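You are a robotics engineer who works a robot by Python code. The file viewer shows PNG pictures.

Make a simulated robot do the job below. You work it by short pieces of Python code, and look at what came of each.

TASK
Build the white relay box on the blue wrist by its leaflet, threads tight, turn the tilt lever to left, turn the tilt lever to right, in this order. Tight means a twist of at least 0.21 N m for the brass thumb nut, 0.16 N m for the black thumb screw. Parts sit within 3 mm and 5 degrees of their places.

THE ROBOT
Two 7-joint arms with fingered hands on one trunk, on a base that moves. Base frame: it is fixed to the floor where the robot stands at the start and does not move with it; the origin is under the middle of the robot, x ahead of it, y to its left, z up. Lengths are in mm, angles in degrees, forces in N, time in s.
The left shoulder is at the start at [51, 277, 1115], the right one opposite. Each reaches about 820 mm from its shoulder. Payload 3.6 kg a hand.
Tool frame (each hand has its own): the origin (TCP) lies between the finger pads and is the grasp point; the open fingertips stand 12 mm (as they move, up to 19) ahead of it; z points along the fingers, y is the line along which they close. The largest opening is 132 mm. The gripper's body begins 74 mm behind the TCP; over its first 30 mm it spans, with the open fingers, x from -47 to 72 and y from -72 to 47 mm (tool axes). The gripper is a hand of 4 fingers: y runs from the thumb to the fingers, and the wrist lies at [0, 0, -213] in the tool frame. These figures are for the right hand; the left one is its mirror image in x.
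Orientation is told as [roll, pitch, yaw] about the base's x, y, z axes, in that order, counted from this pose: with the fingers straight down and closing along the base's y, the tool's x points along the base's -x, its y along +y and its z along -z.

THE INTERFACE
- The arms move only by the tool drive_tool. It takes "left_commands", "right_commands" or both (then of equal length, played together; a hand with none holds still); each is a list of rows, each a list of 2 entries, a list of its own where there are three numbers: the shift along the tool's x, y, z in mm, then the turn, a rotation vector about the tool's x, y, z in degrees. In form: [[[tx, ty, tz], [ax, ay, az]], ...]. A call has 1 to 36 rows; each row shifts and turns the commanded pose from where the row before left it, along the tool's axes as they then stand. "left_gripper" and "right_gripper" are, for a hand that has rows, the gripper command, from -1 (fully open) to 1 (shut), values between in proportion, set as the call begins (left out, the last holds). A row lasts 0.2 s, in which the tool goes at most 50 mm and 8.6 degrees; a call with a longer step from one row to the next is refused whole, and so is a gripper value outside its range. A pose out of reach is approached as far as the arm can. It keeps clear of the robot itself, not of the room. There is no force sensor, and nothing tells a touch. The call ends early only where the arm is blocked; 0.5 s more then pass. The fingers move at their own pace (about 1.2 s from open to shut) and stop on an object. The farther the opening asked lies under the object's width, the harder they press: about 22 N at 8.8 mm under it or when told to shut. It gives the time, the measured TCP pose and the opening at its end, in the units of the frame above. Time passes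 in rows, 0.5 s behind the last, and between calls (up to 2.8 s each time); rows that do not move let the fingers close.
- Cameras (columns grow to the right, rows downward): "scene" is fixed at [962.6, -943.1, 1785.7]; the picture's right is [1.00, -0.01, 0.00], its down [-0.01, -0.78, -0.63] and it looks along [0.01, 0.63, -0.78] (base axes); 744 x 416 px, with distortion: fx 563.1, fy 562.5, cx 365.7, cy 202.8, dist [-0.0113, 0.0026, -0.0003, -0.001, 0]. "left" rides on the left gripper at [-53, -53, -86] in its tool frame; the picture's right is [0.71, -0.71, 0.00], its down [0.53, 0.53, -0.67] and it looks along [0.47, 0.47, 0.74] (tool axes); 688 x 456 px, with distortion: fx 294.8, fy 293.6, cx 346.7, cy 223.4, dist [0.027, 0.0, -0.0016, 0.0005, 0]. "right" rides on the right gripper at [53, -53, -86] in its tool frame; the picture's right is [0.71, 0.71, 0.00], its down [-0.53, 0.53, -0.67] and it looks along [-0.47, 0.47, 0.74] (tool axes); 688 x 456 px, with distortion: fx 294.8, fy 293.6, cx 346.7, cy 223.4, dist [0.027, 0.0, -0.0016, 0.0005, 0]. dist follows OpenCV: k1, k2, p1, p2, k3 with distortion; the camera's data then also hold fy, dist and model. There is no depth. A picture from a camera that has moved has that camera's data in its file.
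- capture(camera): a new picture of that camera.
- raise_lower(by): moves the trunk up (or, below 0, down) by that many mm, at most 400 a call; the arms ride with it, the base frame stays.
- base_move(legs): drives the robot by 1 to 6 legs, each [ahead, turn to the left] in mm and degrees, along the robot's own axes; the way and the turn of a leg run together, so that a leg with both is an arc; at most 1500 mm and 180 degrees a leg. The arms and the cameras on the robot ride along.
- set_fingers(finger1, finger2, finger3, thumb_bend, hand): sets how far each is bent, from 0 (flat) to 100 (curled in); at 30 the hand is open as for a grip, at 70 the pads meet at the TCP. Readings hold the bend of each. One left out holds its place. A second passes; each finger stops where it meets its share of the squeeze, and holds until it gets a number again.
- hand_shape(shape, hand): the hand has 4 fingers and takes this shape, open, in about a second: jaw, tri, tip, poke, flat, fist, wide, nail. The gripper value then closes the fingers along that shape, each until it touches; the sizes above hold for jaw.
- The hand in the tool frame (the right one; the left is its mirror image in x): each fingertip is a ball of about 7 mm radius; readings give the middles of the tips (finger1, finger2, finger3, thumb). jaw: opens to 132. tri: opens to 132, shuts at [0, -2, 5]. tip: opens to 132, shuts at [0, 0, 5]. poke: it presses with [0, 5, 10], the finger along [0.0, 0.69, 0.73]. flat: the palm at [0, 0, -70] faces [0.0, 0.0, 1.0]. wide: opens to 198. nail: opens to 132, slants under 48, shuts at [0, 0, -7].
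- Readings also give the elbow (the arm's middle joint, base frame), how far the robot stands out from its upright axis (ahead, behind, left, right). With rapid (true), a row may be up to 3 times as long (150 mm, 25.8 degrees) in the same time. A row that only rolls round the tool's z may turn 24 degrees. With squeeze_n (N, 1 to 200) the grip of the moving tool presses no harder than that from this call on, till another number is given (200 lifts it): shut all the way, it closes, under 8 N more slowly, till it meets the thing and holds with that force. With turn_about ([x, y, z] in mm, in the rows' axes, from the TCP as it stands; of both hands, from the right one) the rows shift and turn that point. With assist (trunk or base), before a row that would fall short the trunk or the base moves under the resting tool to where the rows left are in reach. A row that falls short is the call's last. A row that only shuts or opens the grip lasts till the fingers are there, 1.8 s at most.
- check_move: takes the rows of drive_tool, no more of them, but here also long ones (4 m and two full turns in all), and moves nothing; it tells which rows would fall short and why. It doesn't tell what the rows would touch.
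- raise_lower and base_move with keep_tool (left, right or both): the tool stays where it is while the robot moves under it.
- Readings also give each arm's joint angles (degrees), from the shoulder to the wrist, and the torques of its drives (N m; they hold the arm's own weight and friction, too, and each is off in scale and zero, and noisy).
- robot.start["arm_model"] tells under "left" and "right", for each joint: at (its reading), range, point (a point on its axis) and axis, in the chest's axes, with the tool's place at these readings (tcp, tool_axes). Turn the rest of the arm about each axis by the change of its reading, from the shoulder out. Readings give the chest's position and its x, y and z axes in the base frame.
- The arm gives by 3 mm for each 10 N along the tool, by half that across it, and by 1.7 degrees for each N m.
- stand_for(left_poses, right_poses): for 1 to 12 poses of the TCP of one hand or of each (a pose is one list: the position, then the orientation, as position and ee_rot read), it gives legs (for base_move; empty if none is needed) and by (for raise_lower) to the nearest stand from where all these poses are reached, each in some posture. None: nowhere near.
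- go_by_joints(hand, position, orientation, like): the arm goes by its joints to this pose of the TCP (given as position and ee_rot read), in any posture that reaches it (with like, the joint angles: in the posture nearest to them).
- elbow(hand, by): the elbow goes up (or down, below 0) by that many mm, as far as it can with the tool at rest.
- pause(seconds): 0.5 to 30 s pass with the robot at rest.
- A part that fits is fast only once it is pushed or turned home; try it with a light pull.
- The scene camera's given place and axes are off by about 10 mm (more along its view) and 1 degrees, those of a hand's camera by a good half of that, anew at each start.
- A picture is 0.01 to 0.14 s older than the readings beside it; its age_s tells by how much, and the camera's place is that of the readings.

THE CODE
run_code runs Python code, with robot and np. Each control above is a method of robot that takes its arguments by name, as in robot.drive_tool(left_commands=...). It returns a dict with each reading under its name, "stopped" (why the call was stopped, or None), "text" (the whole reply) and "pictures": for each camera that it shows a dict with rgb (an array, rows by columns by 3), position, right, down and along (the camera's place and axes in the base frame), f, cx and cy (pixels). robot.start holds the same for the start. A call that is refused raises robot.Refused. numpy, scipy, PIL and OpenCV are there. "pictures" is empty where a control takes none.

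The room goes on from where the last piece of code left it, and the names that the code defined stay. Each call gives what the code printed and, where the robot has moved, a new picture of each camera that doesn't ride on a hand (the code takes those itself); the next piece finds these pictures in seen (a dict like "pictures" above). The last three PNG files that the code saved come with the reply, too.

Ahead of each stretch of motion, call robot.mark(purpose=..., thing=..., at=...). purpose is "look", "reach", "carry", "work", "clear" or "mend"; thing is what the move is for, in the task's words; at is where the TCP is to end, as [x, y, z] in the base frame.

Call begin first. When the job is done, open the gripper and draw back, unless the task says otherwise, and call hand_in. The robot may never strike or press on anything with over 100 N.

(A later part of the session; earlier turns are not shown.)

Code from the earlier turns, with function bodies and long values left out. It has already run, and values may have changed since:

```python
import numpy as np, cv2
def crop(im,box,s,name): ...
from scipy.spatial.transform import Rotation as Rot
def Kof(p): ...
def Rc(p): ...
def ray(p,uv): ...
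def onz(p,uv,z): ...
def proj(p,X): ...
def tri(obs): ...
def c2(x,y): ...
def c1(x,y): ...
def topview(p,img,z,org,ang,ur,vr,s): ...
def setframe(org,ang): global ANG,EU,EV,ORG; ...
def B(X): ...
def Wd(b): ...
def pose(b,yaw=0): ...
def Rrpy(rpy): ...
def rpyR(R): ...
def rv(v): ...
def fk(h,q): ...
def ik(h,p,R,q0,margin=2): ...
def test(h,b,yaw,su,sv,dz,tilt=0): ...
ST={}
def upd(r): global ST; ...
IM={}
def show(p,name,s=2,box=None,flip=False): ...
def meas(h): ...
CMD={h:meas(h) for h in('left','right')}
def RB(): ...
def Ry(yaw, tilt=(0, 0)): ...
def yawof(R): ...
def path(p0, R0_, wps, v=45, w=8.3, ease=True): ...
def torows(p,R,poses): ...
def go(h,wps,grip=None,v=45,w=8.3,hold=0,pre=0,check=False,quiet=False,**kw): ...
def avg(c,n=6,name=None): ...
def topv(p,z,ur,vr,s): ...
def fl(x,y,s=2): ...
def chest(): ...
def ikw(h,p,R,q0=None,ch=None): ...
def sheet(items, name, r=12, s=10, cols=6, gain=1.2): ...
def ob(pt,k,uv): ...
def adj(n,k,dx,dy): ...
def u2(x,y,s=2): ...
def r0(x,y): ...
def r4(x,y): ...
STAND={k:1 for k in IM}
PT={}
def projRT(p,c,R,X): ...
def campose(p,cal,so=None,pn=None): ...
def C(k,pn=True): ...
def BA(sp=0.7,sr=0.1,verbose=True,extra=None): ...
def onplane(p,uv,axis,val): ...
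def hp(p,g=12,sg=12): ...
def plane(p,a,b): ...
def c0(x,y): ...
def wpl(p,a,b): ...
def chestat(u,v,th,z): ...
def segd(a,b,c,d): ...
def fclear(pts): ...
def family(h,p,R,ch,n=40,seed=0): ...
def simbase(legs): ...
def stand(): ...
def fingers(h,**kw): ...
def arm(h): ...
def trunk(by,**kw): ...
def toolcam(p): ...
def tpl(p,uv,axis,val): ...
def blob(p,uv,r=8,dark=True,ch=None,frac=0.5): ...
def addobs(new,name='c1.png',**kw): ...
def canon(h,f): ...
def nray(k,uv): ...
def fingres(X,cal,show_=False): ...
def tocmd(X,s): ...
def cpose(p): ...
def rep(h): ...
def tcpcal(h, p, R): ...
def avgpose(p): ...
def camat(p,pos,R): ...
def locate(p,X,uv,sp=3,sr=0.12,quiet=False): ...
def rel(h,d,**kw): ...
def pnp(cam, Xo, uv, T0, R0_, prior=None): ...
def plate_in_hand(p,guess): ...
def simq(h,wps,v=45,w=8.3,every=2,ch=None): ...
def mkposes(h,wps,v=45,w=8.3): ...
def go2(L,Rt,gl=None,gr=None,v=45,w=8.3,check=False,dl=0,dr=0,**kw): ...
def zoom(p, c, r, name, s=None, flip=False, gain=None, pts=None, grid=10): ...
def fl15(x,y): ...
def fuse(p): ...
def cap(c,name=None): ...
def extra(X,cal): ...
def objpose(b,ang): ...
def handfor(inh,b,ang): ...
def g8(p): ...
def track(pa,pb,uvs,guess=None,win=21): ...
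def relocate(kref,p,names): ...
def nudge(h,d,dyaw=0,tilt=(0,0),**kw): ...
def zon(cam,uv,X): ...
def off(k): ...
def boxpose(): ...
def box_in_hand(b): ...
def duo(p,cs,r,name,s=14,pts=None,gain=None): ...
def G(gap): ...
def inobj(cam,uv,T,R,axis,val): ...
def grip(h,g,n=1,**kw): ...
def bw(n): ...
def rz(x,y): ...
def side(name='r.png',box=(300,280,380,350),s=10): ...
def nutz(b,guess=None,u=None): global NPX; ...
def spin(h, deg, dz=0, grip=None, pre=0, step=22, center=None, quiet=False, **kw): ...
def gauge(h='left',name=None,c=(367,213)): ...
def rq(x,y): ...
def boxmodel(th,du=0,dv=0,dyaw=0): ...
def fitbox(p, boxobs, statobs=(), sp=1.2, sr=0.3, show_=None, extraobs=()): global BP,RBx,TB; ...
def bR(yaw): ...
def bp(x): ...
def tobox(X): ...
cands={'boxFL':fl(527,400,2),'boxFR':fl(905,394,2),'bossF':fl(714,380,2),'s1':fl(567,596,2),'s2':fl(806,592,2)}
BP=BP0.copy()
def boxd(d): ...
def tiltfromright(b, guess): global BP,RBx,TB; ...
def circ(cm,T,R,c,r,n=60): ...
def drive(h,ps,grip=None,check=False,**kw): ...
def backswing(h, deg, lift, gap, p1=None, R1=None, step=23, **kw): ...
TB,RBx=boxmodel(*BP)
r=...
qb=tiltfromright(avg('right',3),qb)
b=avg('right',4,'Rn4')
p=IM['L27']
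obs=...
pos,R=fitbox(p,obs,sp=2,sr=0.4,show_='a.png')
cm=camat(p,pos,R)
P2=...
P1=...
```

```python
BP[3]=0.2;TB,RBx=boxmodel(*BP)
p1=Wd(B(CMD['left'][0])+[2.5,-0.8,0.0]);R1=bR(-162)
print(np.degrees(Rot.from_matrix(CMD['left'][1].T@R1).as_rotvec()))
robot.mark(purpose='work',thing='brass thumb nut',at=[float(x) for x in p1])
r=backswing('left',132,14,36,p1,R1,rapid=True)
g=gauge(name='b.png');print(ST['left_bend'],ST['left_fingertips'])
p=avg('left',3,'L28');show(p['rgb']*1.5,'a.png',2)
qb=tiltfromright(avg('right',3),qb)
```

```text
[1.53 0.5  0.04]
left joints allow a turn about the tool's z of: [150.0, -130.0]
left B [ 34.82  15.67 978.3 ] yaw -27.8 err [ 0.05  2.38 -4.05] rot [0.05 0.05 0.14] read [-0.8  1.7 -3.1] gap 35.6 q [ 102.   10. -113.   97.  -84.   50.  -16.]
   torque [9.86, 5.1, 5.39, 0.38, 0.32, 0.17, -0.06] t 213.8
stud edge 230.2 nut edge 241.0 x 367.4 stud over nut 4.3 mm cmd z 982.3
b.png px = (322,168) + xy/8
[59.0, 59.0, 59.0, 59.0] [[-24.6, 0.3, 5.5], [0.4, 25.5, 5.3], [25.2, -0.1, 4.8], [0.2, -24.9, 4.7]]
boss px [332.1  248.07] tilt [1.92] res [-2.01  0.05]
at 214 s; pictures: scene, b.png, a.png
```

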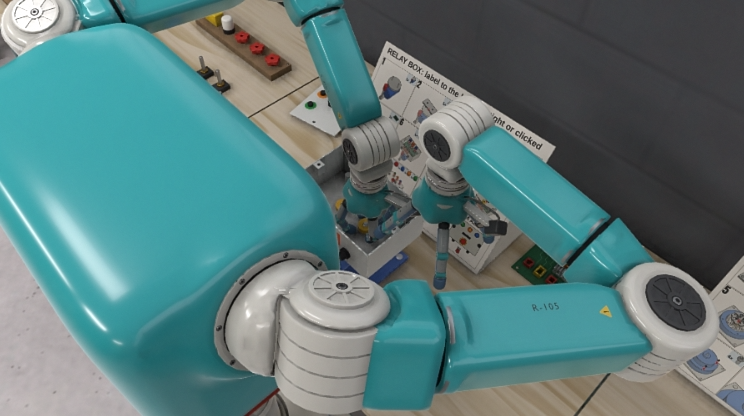

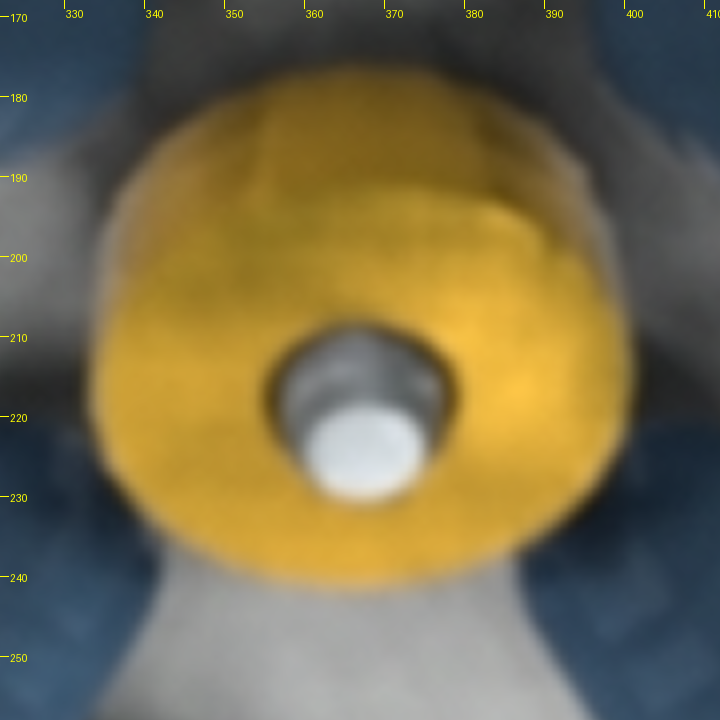

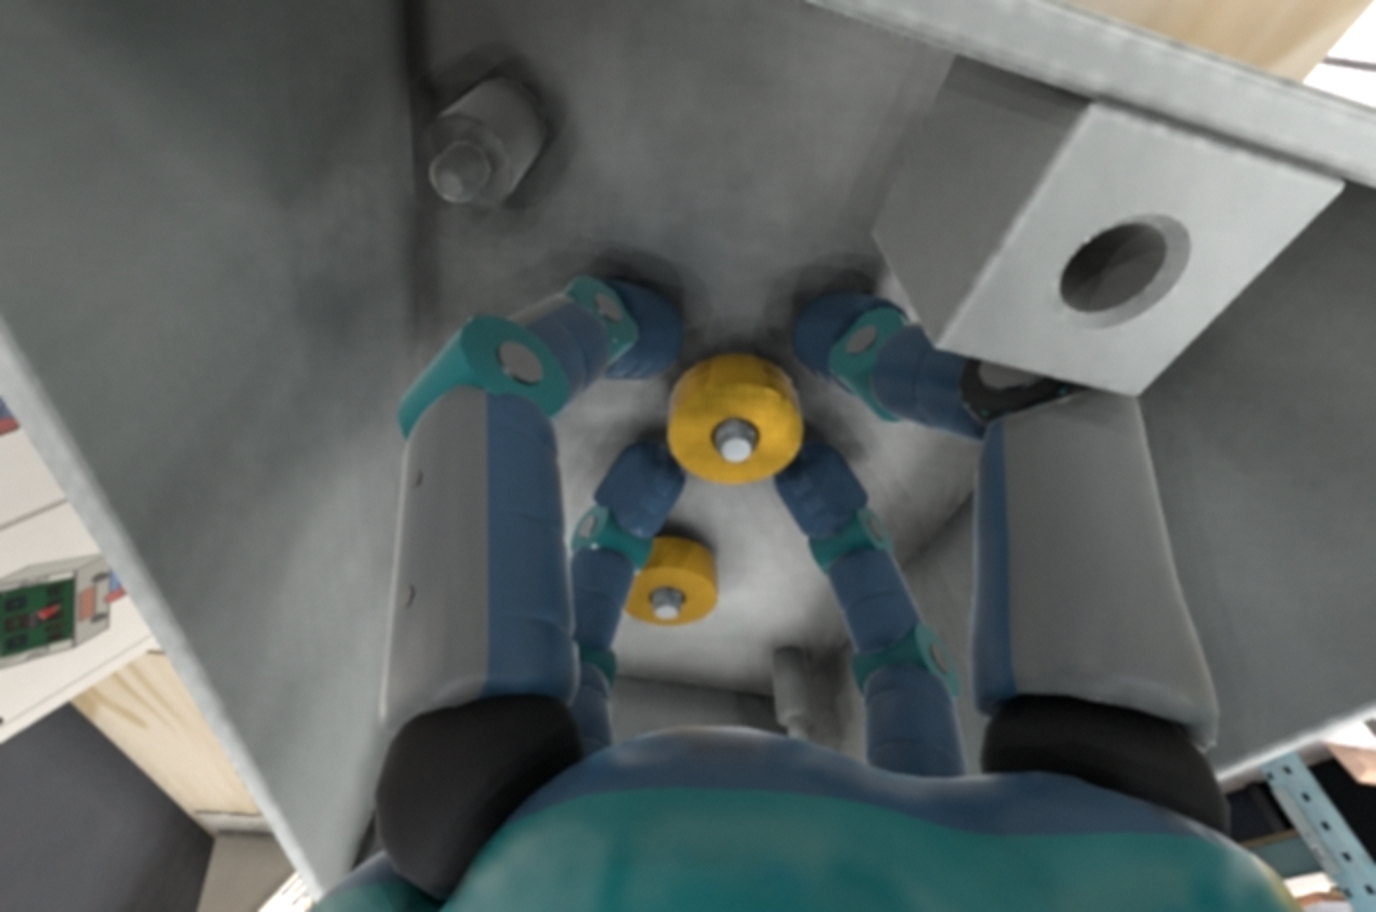

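```python
r=spin('left',-36,0,grip=G(18),pre=1,step=18,squeeze_n=22)
g=gauge(name='b.png');print(ST['left_bend'],ST['left_fingertips'])
for i in range(2):
    if r.get('stopped') or ST['left_joint torques'][6]<-0.3: break
    r=spin('left',-30,0,step=15)
    g=gauge(name='b.png');print(ST['left_bend'],ST['left_fingertips'])
qb=tiltfromright(avg('right',3),qb)
```

```text
left joints allow a turn about the tool's z of: [120.0, -170.0]
left B [ 33.69  14.18 978.14] yaw -64.0 err [-1.08  0.9  -4.21] rot [-0.13  0.01  0.02] read [-1.3  1.2 -4. ] gap 20.8 q [ 100.   10. -111.   97.  -85.   52.  -52.]
   torque [12.02, 5.81, 6.12, -0.2, -0.13, 0.03, -0.03] t 215.7
stud edge 231.0 nut edge 242.0 x 366.4 stud over nut 4.1 mm cmd z 982.3
b.png px = (322,168) + xy/8
[66.0, 65.0, 66.0, 64.0] [[-15.2, 0.0, 4.0], [0.4, 15.1, 3.3], [15.3, 0.3, 3.4], [0.1, -13.9, 4.3]]
left joints allow a turn about the tool's z of: [90.0, -200.0]
left B [ 34.8   14.35 978.62] yaw -93.7 err [ 0.03  1.07 -3.73] rot [-0.29 -0.19  0.27] read [-0.8  1.2 -3.5] gap 19.7 q [ 100.   11. -111.   97.  -85.   52.  -82.]
   torque [11.27, 4.64, 6.87, 0.33, 0.27, 0.04, -0.11] t 217.7
stud edge 230.0 nut edge 241.2 x 366.4 stud over nut 4.0 mm cmd z 982.3
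b.png px = (322,168) + xy/8
[66.0, 65.0, 65.0, 64.0] [[-15.2, 0.0, 4.0], [0.2, 17.1, 5.0], [15.9, -0.6, 4.9], [0.3, -15.1, 5.0]]
left joints allow a turn about the tool's z of: [60.0, -230.0]
left B [ 33.83  12.66 977.98] yaw -124.0 err [-0.94 -0.63 -4.37] rot [-0.16  0.1  -0.02] read [-1.2 -0.4 -4.6] gap 21.0 q [  99.   11. -110.   97.  -86.   54. -112.]
   torque [11.54, 4.45, 7.42, 0.0, 0.16, 0.07, -0.2] t 218.6
stud edge 229.2 nut edge 240.2 x 366.1 stud over nut 4.1 mm cmd z 982.3
b.png px = (322,168) + xy/8
[65.0, 65.0, 65.0, 64.0] [[-15.2, 0.0, 4.0], [0.2, 17.1, 5.0], [16.2, -0.2, 3.4], [-0.1, -15.9, 4.5]]
boss px [332.02 245.53] tilt [2.48] res [-1.78  0.04]
at 219 s; pictures: scene, b.png
```

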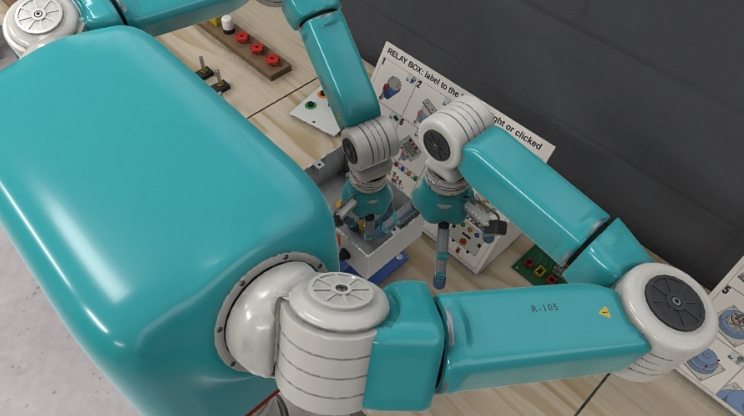

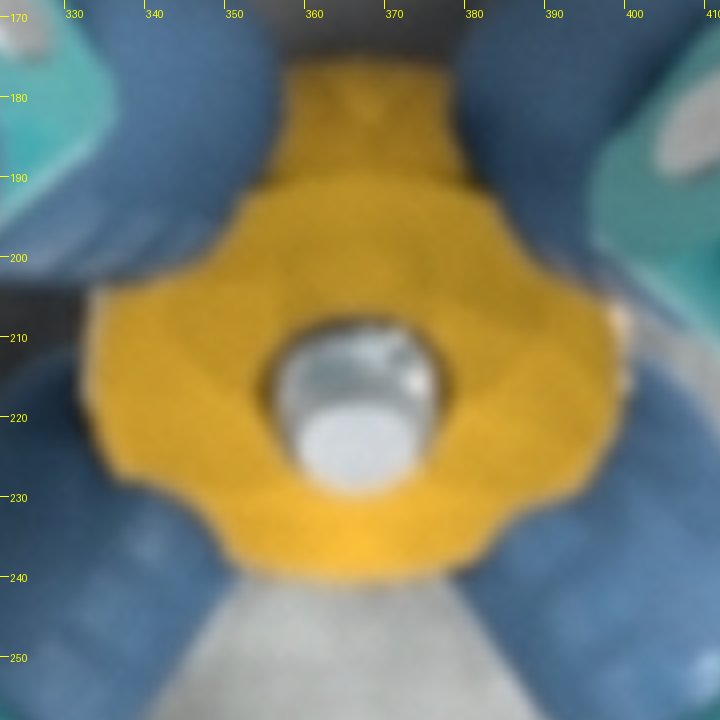

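```python
r=spin('left',-46,0,step=23)
g=gauge(name='b.png');print(ST['left_bend'],ST['left_fingertips'])
qb=tiltfromright(avg('right',3),qb)
```

```text
left joints allow a turn about the tool's z of: [10.0, -280.0]
left B [ 32.97  12.69 978.27] yaw -169.3 err [-1.8  -0.6  -4.08] rot [-0.18 -0.13  0.74] read [-1.6 -0.7 -4.5] gap 21.0 q [  98.   12. -109.   98.  -87.   54. -158.]
   torque [11.67, 5.72, 6.48, -0.17, -0.34, 0.15, -0.2] t 220.2
stud edge 230.0 nut edge 240.5 x 367.4 stud over nut 4.4 mm cmd z 982.3
b.png px = (322,168) + xy/8
[65.0, 64.0, 64.0, 64.0] [[-15.7, 0.2, 4.6], [0.6, 16.8, 4.6], [17.1, 0.4, 6.0], [-0.1, -15.9, 4.5]]
boss px [331.34 245.57] tilt [2.49] res [-1.42  0.03]
at 220 s; pictures: scene, b.png
```

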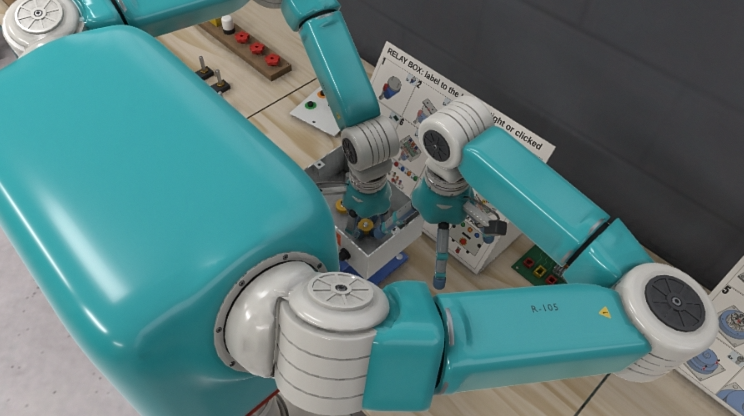

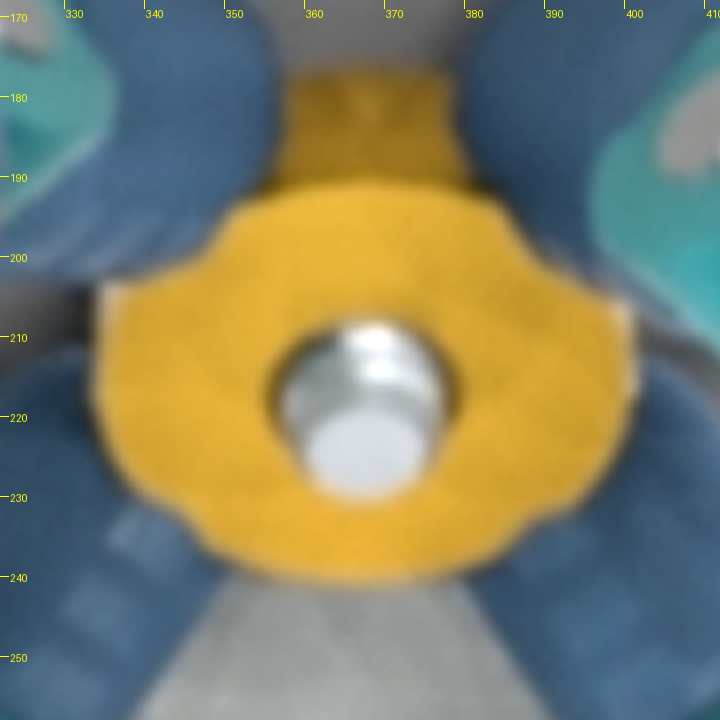

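```python
print(ST['left_ee_rot'],yawof(Rrpy(ST['left_ee_rot'])),yawof(CMD['left'][1]),ST['left_joint angles'])
for i in range(4):
    rr=robot.capture(camera='left');print(rr.get('left_joint torques'),rr.get('left_ee_rot'),rr.get('left_finger_gap'),rr.get('time_s'))
p=avg('left',6,'L29');show(p['rgb']*1.5,'a.png',2)
sheet([('L27',IM['L27'],(363.5,219)),('L28',IM['L28'],(367.2,219.5)),('L29',IM['L29'],(367.4,219.5))],'b.png',r=16,s=14,cols=3)
```

```text
[-1.5, 0.1, -127.1] -169.2 -169.98839573463758 [98.2, 11.6, -108.8, 97.5, -87.3, 54.3, -157.7]
None None None None
None None None None
None None None None
None None None None
at 220 s; pictures: a.png, b.png
```

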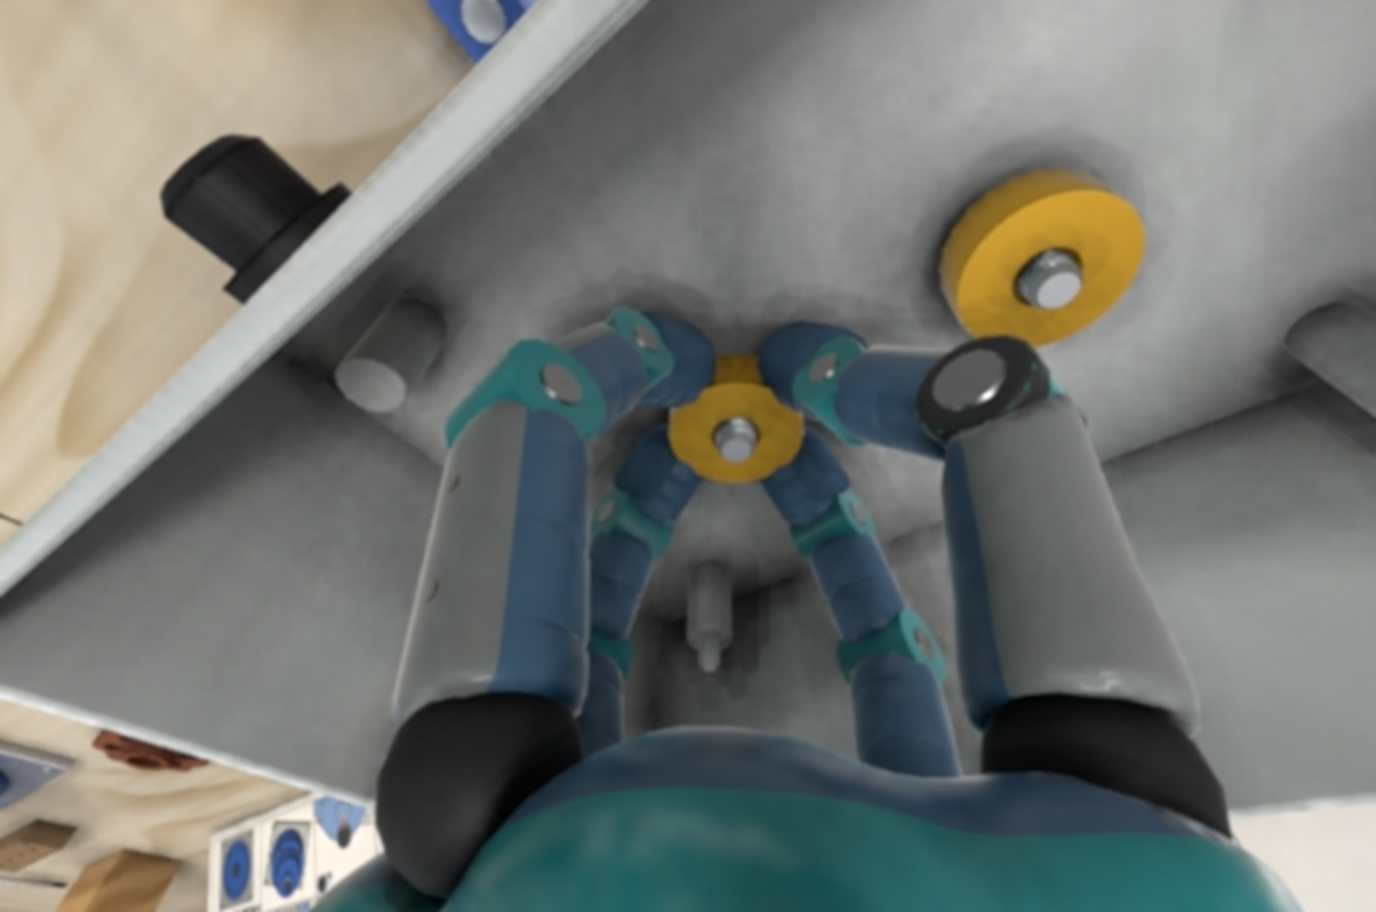

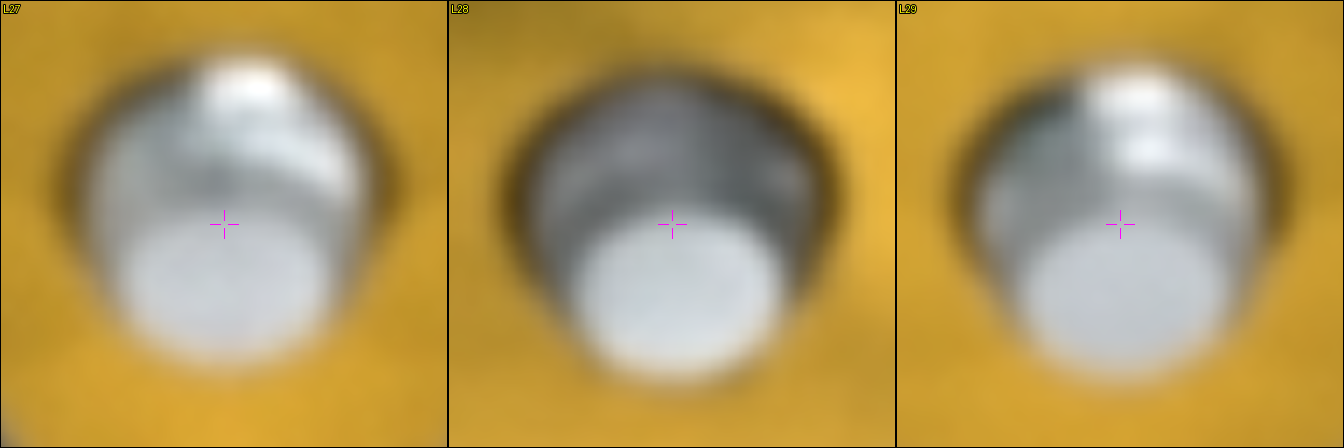

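```python
r=spin('left',-12,0,grip=1,pre=1,step=12,squeeze_n=25)
print(yawof(Rrpy(ST['left_ee_rot']))-yawof(CMD['left'][1]))
g=gauge(name='b.png');print(ST['left_bend'],ST['left_fingertips'])
qb=tiltfromright(avg('right',3),qb)
```

```text
left joints allow a turn about the tool's z of: [0.0, -290.0]
left B [ 31.54  12.64 977.37] yaw 178.9 err [-3.23 -0.65 -4.98] rot [0.12 0.13 0.84] read [-2.2 -0.8 -4.7] gap 21.7 q [  98.   12. -109.   98.  -88.   55. -169.]
   torque [11.91, 5.72, 7.72, -1.13, -0.78, 0.03, -0.38] t 221.1
0.8837303277953197
stud edge 232.2 nut edge 242.5 x 366.9 stud over nut 4.6 mm cmd z 982.3
b.png px = (322,168) + xy/8
[66.0, 65.0, 64.0, 64.0] [[-15.5, 0.0, 4.3], [0.8, 16.8, 3.3], [17.1, 0.4, 6.0], [-0.5, -14.7, 3.2]]
boss px [331.08 245.47] tilt [2.5] res [-1.22  0.03]
at 221 s; pictures: scene, b.png
```

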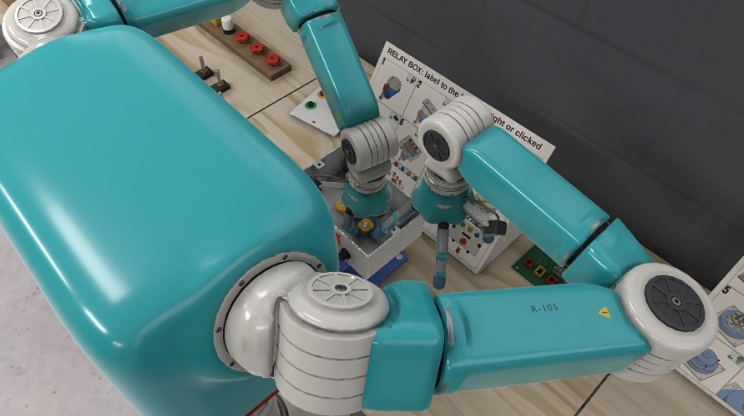

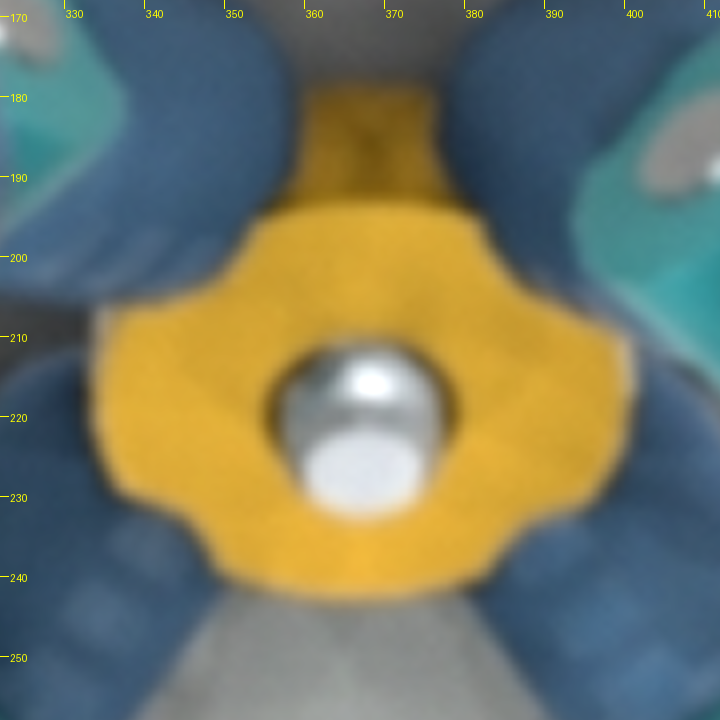

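```python
BP[0]=2.45;TB,RBx=boxmodel(*BP)
EL=np.array([-2.4,1.5,-3.3])
def bc(x,E=None): return Wd(bp(x)-(EL if E is None else E))
p0,R0c=CMD['left'];y0=-184
ps=[(p0,R0c),(bc([29,0.2,-48]),bR(-183)),(bc([27,0.2,-34]),bR(-170)),(bc([12,0.2,-28]),bR(-148)),(bc([-8,0.2,-27]),bR(-126)),(bc([-23,0.2,-28]),bR(-104)),(bc([-29.5,0.2,-33]),bR(-84)),(bc([-30,0.2,-42]),bR(-70)),(bc([-30,0.2,-50]),bR(-66)),(bc([-30,0.2,-57]),bR(-66))]
print(np.degrees(Rot.from_matrix(R0c.T@ps[1][1]).as_rotvec()),B(ps[1][0])-B(p0))
robot.mark(purpose='reach',thing='brass thumb nut',at=[float(x) for x in ps[-1][0]])
r=drive('left',ps,grip=G(35),rapid=True)
g=gauge(name='b.png');print(ST['left_bend'],ST['left_fingertips'])
p=avg('left',3,'L30');show(p['rgb']*1.5,'a.png',2)
qb=tiltfromright(avg('right',3),qb)
```

```text
[ 0.84 -0.05 -1.  ] [0.09 0.61 8.51]
left joints allow a turn about the tool's z of: [120.0, -220.0]
left B [-24.3   12.84 980.55] yaw -63.9 err [ 0.13  1.03 -3.84] rot [ 0.13 -0.07  0.02] read [-0.7  0.9 -3.1] gap 35.2 q [ 102.   18. -116.  107.  -90.   48.  -50.]
   torque [10.19, 4.68, 5.23, 0.9, 0.26, 0.12, -0.13] t 224.6
stud edge 231.2 nut edge 241.2 x 369.4 stud over nut 4.7 mm cmd z 984.4
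b.png px = (322,168) + xy/8
[60.0, 60.0, 60.0, 59.0] [[-23.3, -0.4, 4.8], [-0.5, 24.3, 5.4], [23.9, -0.1, 5.1], [0.7, -24.0, 5.6]]
boss px [331.91 246.2 ] tilt [2.35] res [-1.79  0.04]
at 225 s; pictures: scene, b.png, a.png
```

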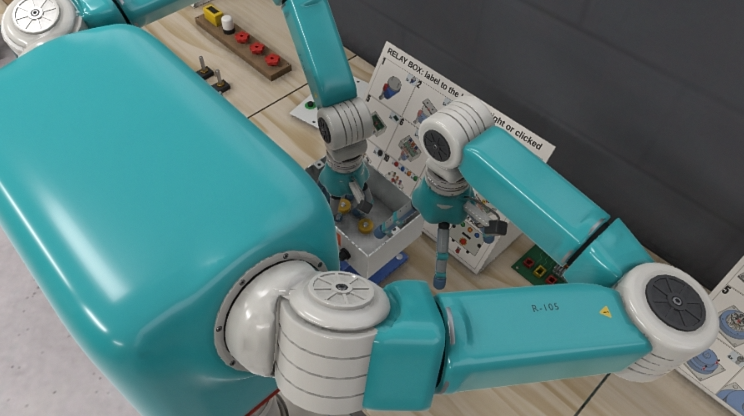

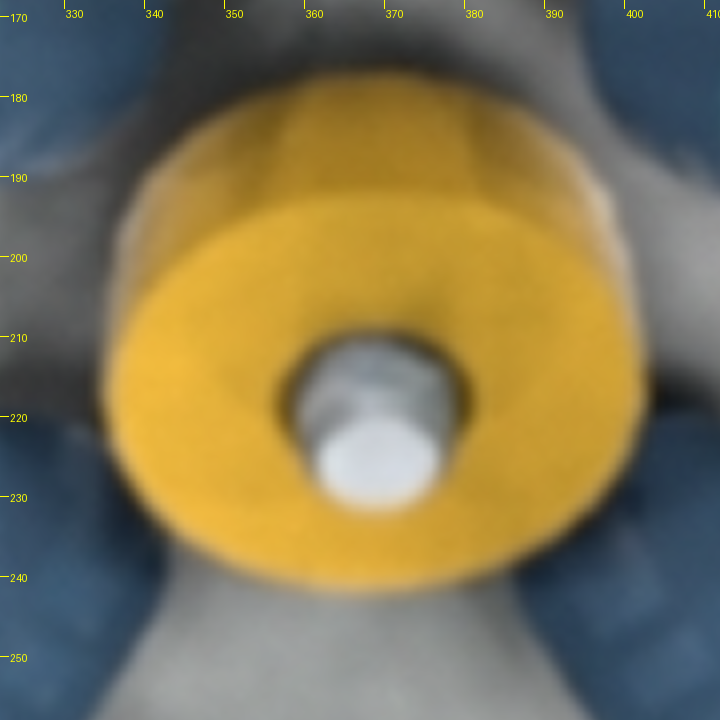

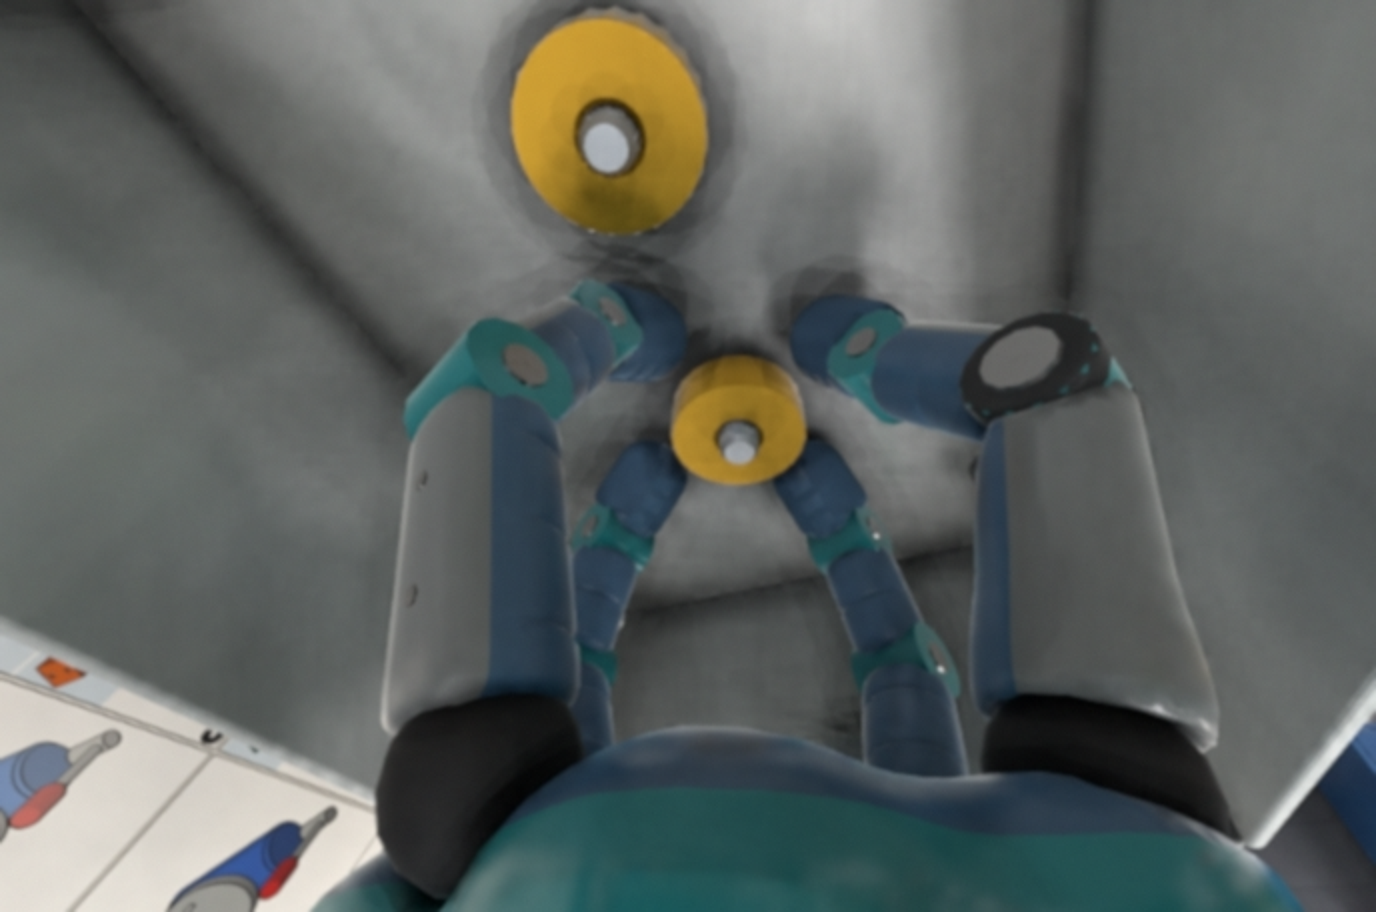

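```python
robot.mark(purpose='work',thing='brass thumb nut',at=[float(x) for x in CMD['left'][0]])
r=spin('left',-40,0,grip=1,pre=1,step=14,squeeze_n=25)
print(yawof(Rrpy(ST['left_ee_rot']))-yawof(CMD['left'][1]))
g=gauge(name='b.png');print(ST['left_bend'],ST['left_fingertips'])
qb=tiltfromright(avg('right',3),qb)
```

```text
left joints allow a turn about the tool's z of: [80.0, -260.0]
left B [-23.07   6.94 980.53] yaw -104.1 err [ 1.36 -4.88 -3.86] rot [-0.43 -0.11 -0.05] read [ 0.8 -3.8 -3.2] gap 18.8 q [ 102.   18. -115.  108.  -89.   48.  -90.]
   torque [13.27, 8.97, 2.95, -3.56, -1.34, 0.84, -0.09] t 226.3
-0.10104825116582106
stud edge 240.5 nut edge 250.5 x 367.9 stud over nut 4.7 mm cmd z 984.4
b.png px = (322,168) + xy/8
[71.0, 64.0, 62.0, 65.0] [[-7.5, -0.6, 1.8], [-0.9, 16.5, 3.4], [18.1, 0.0, 7.0], [-0.6, -9.5, 1.5]]
boss px [332.66 245.68] tilt [2.48] res [-3.38  0.08]
at 227 s; pictures: scene, b.png
```

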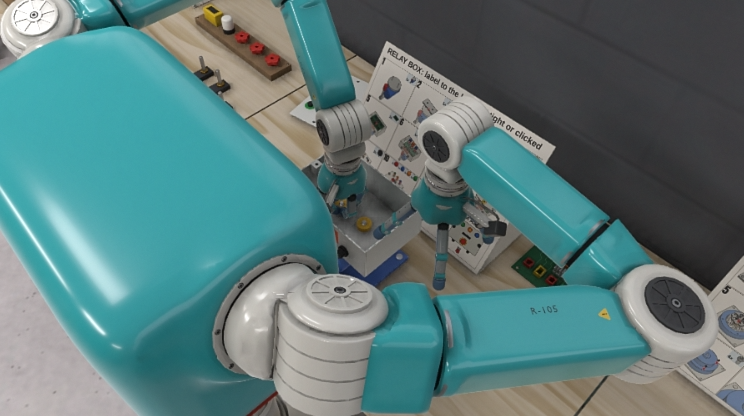

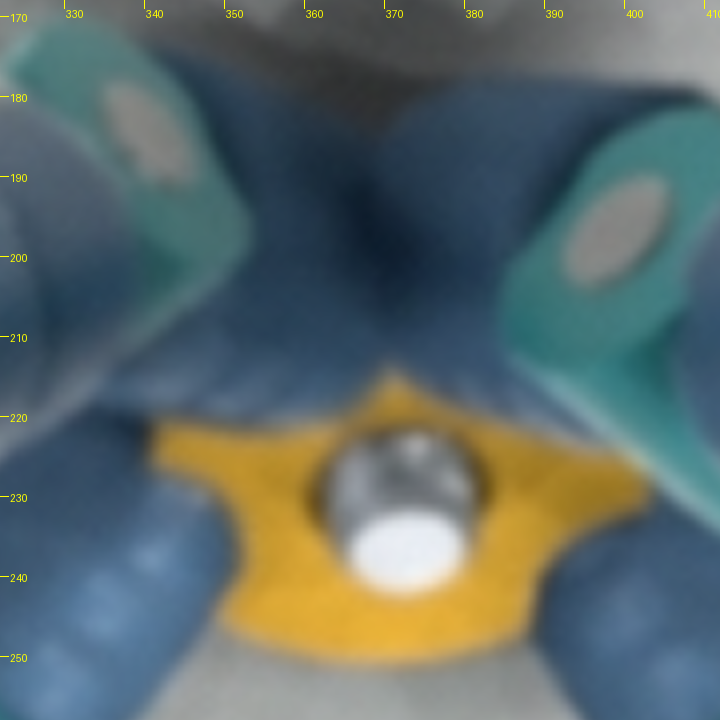

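```python
r=grip('left',G(26),squeeze_n=22);rep('left');print(ST['left_joint torques'])
r=spin('left',-14,0,grip=G(17),pre=1,step=14,squeeze_n=22)
print(yawof(Rrpy(ST['left_ee_rot']))-yawof(CMD['left'][1]))
g=gauge(name='b.png');print(ST['left_bend'],ST['left_fingertips'])
```

```text
left t 227.8 gap 27.1 [70.0, 63.0, 58.0, 63.0] [[-9.4, -0.6, 0.5], [0.5, 18.8, 4.8], [24.3, -0.3, 7.5], [-0.2, -12.2, 0.8]]
left B [-26.47   7.3  979.78] yaw -104.6 err [-2.04 -4.51 -4.61] rot [-0.47 -0.11 -0.58] read [-2.  -3.4 -4.3] gap 27.1 q [ 102.   19. -115.  108.  -89.   48.  -91.]
[12.38, 8.46, 5.18, -2.13, -0.88, 0.35, -0.08]
left joints allow a turn about the tool's z of: [60.0, -280.0]
left B [-26.6   10.68 978.98] yaw -117.7 err [-2.17 -1.13 -5.41] rot [-0.16  0.28  0.32] read [-2.  -0.9 -5.5] gap 24.7 q [ 101.   19. -115.  107.  -89.   49. -104.]
   torque [11.94, 5.51, 7.45, -1.27, -0.48, 0.01, -0.21] t 228.7
0.3078206608158496
stud edge 234.0 nut edge 244.0 x 374.1 stud over nut 4.7 mm cmd z 984.4
b.png px = (322,168) + xy/8
[68.0, 66.0, 61.0, 62.0] [[-12.6, -0.3, 4.0], [0.2, 14.3, 3.5], [21.1, 0.1, 6.4], [0.4, -17.0, 4.4]]
at 229 s; pictures: scene, b.png
```

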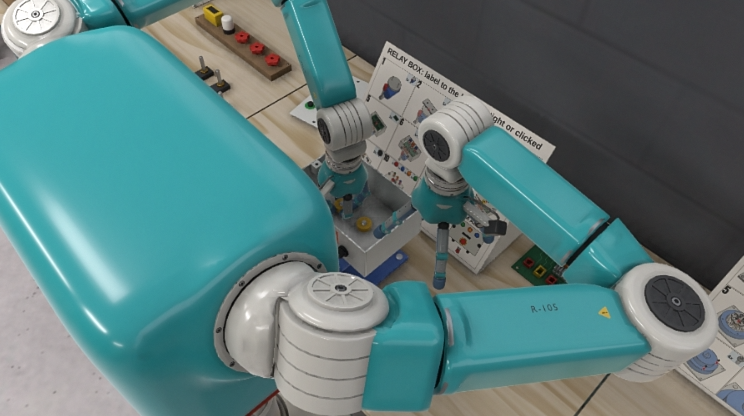

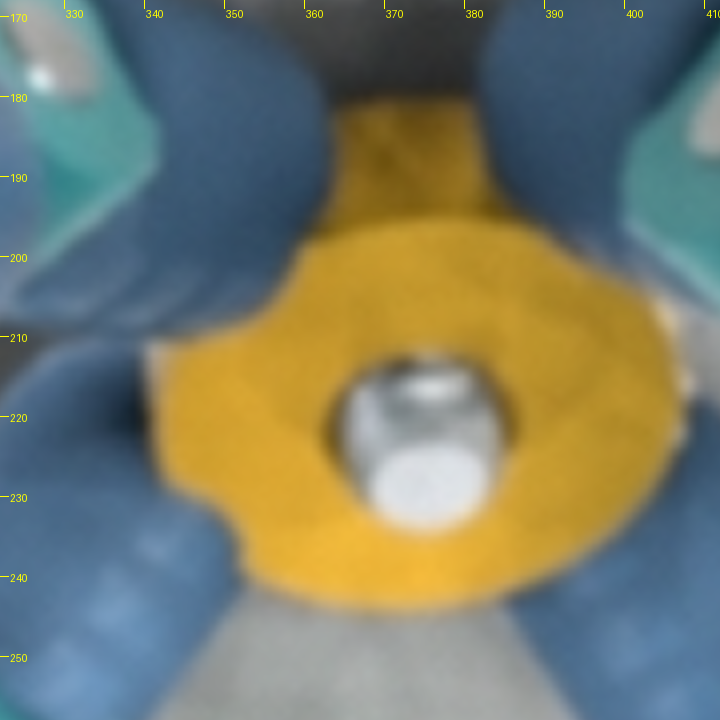

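```python
r=spin('left',-12,0,grip=1,pre=0,step=12,squeeze_n=25)
print(yawof(Rrpy(ST['left_ee_rot']))-yawof(CMD['left'][1]))
g=gauge(name='b.png');print(ST['left_bend'],ST['left_fingertips'])
qb=tiltfromright(avg('right',3),qb)
```

```text
left joints allow a turn about the tool's z of: [50.0, -290.0]
left B [-25.67  10.43 979.05] yaw -129.5 err [-1.23 -1.38 -5.34] rot [-0.24  0.33  0.52] read [-1.3 -0.9 -5.8] gap 24.6 q [ 101.   18. -116.  107.  -89.   48. -116.]
   torque [13.05, 6.7, 7.3, -0.64, -0.57, 0.23, -0.39] t 229.4
0.511255465335239
stud edge 233.0 nut edge 243.8 x 376.9 stud over nut 4.3 mm cmd z 984.4
b.png px = (322,168) + xy/8
[70.0, 68.0, 62.0, 63.0] [[-9.7, -0.2, 2.3], [0.0, 13.1, 2.9], [19.8, 0.5, 5.2], [0.1, -16.1, 3.3]]
boss px [332.75 245.57] tilt [2.47] res [-2.77  0.06]
at 229 s; pictures: scene, b.png
```

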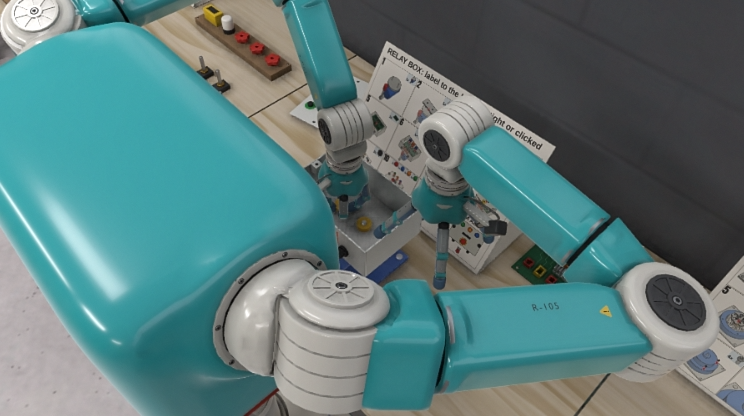

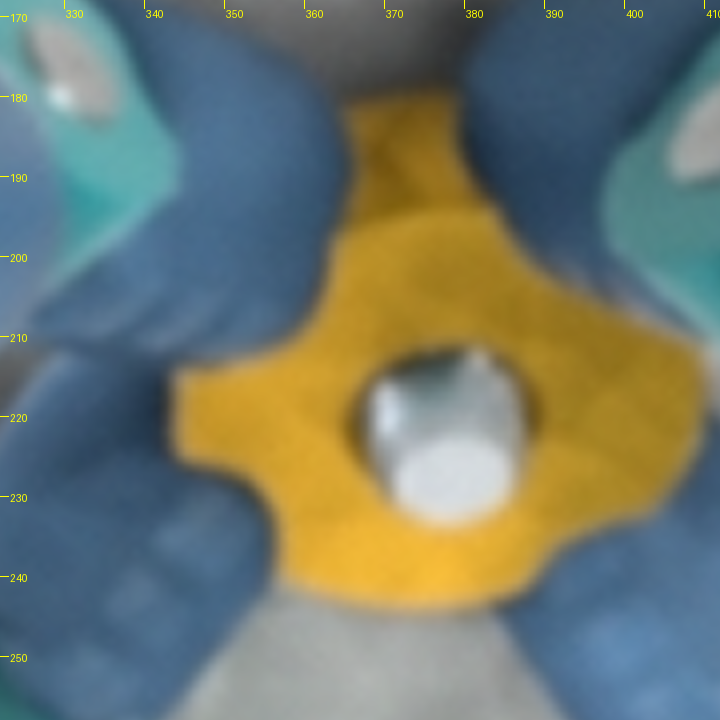

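```python
for k,p in IM.items():
    if p['cam']!='scene': print(k,STAND.get(k),B(p['tcp']).round(),round(yawof(Rrpy(p['rot']))),end=' | ')
    else: print(k,'scene',end=' | ')
print()
print(ST['chest position'] if 'chest position' in ST else [k for k in ST])
```

```text
L1 1 [-139.  102. 1199.] -3 | R1 1 [ 257.  136. 1159.] -3 | R2 1 [ 394.  -95. 1090.] 0 | R0 0 [-404. -212. 1008.] -42 | L0 0 [-732.   12. 1047.] -42 | R3 1 [ 362.  189. 1032.] 45 | R4 1 [315. 343. 990.] 50 | S scene | L2 2 [ -78.  392. 1118.] 172 | L3 2 [-72. 411. 927.] 128 | L4 2 [-74. 415. 861.] 128 | L5 2 [-72. 417. 834.] 128 | L6 2 [-72. 413. 857.] 128 | L7 3 [-107.   71. 1132.] 136 | R5 3 [ 251.   76. 1231.] 3 | L8 3 [-113.   12. 1017.] 135 | R6 3 [177.   8. 996.] 43 | L9 3 [  -1.   18. 1003.] 135 | R7 3 [177.   8. 996.] 43 | L10 3 [  1.  17. 969.] 135 | R8 3 [177.   8. 996.] 43 | L11 3 [-218.    6. 1003.] 135 | R9 3 [236.  45. 943.] 6 | R10 3 [239.  42. 893.] 6 | R11 3 [239.  43. 914.] 6 | R12 3 [237.  42. 878.] -40 | R13 3 [237.  43. 900.] -40 | L12 3 [-217.    7. 1002.] 135 | R14 3 [  -2.   14. 1047.] 46 | R15 3 [  -1.   12. 1021.] 46 | L13 3 [-253. -107.  924.] 135 | R16 3 [ 187.   15. 1110.] 46 | L14 3 [-252. -107.  853.] 135 | L15 3 [-252. -108.  898.] 135 | L16 3 [ -31.   13. 1012.] 158 | R17 3 [ 188.   14. 1111.] 46 | L17 None [-31.  12. 996.] 158 | L18 None [-31.  12. 990.] -157 | R18 3 [ 188.   13. 1111.] 46 | R19 None [ 188.   15. 1111.] 46 | R20 None [ 187.   14. 1111.] 46 | L19 3 [-389. -128.  903.] 45 | R21 3 [ 187.   14. 1111.] 46 | L20 3 [  23.   15. 1013.] 160 | Rn2 None [ 187.   15. 1111.] 46 | L21 None [  27.   13. 1003.] 160 | L22 None [ 27.  14. 994.] 160 | L23 None [ 27.  14. 984.] 160 | L24 None [ 27.  14. 983.] -155 | L25 None [ 30.  15. 979.] -155 | Rn3 None [ 188.   15. 1111.]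 46 | L26 None [ 30.  15. 981.] 160 | Rn4 None [ 187.   14. 1111.] 46 | L27 None [ 32.  14. 979.] -160 | L28 None [ 35.  16. 978.] -28 | L29 None [ 33.  13. 978.] -169 | L30 None [-24.  13. 981.] -64 | 
[725.1, -561.8, 1331.0]
at 229 s; pictures: none, as the robot has not moved
```

```python
show(IM['R4'],'a.png',2,flip=True)
show(IM['R7'],'b.png',2,flip=True)
show(IM['S'],'c.png',2)
print({k:B(v).round(1) for k,v in PT.items() if k.startswith(('pcb','ph','p'))})
```

```text
{'pcbFL': array([222. , 244.9, 820.3]), 'pcbFR': array([385.6, 247. , 820.3]), 'pcbBL': array([220.4, 364.8, 820.2]), 'pcbBR': array([384. , 367.5, 820.4]), 'ph1': array([-48.5, 416. , 828. ]), 'ph2': array([-108. ,  423.3,  828. ]), 'pFR': array([-23.5, 385. , 828. ]), 'pBR': array([-17.2, 440.8, 828.1]), 'pBL': array([-131.9,  455.7,  828.1]), 'pinA': array([180.2, 111. , 852. ])}
at 229 s; pictures: a.png, b.png, c.png
```

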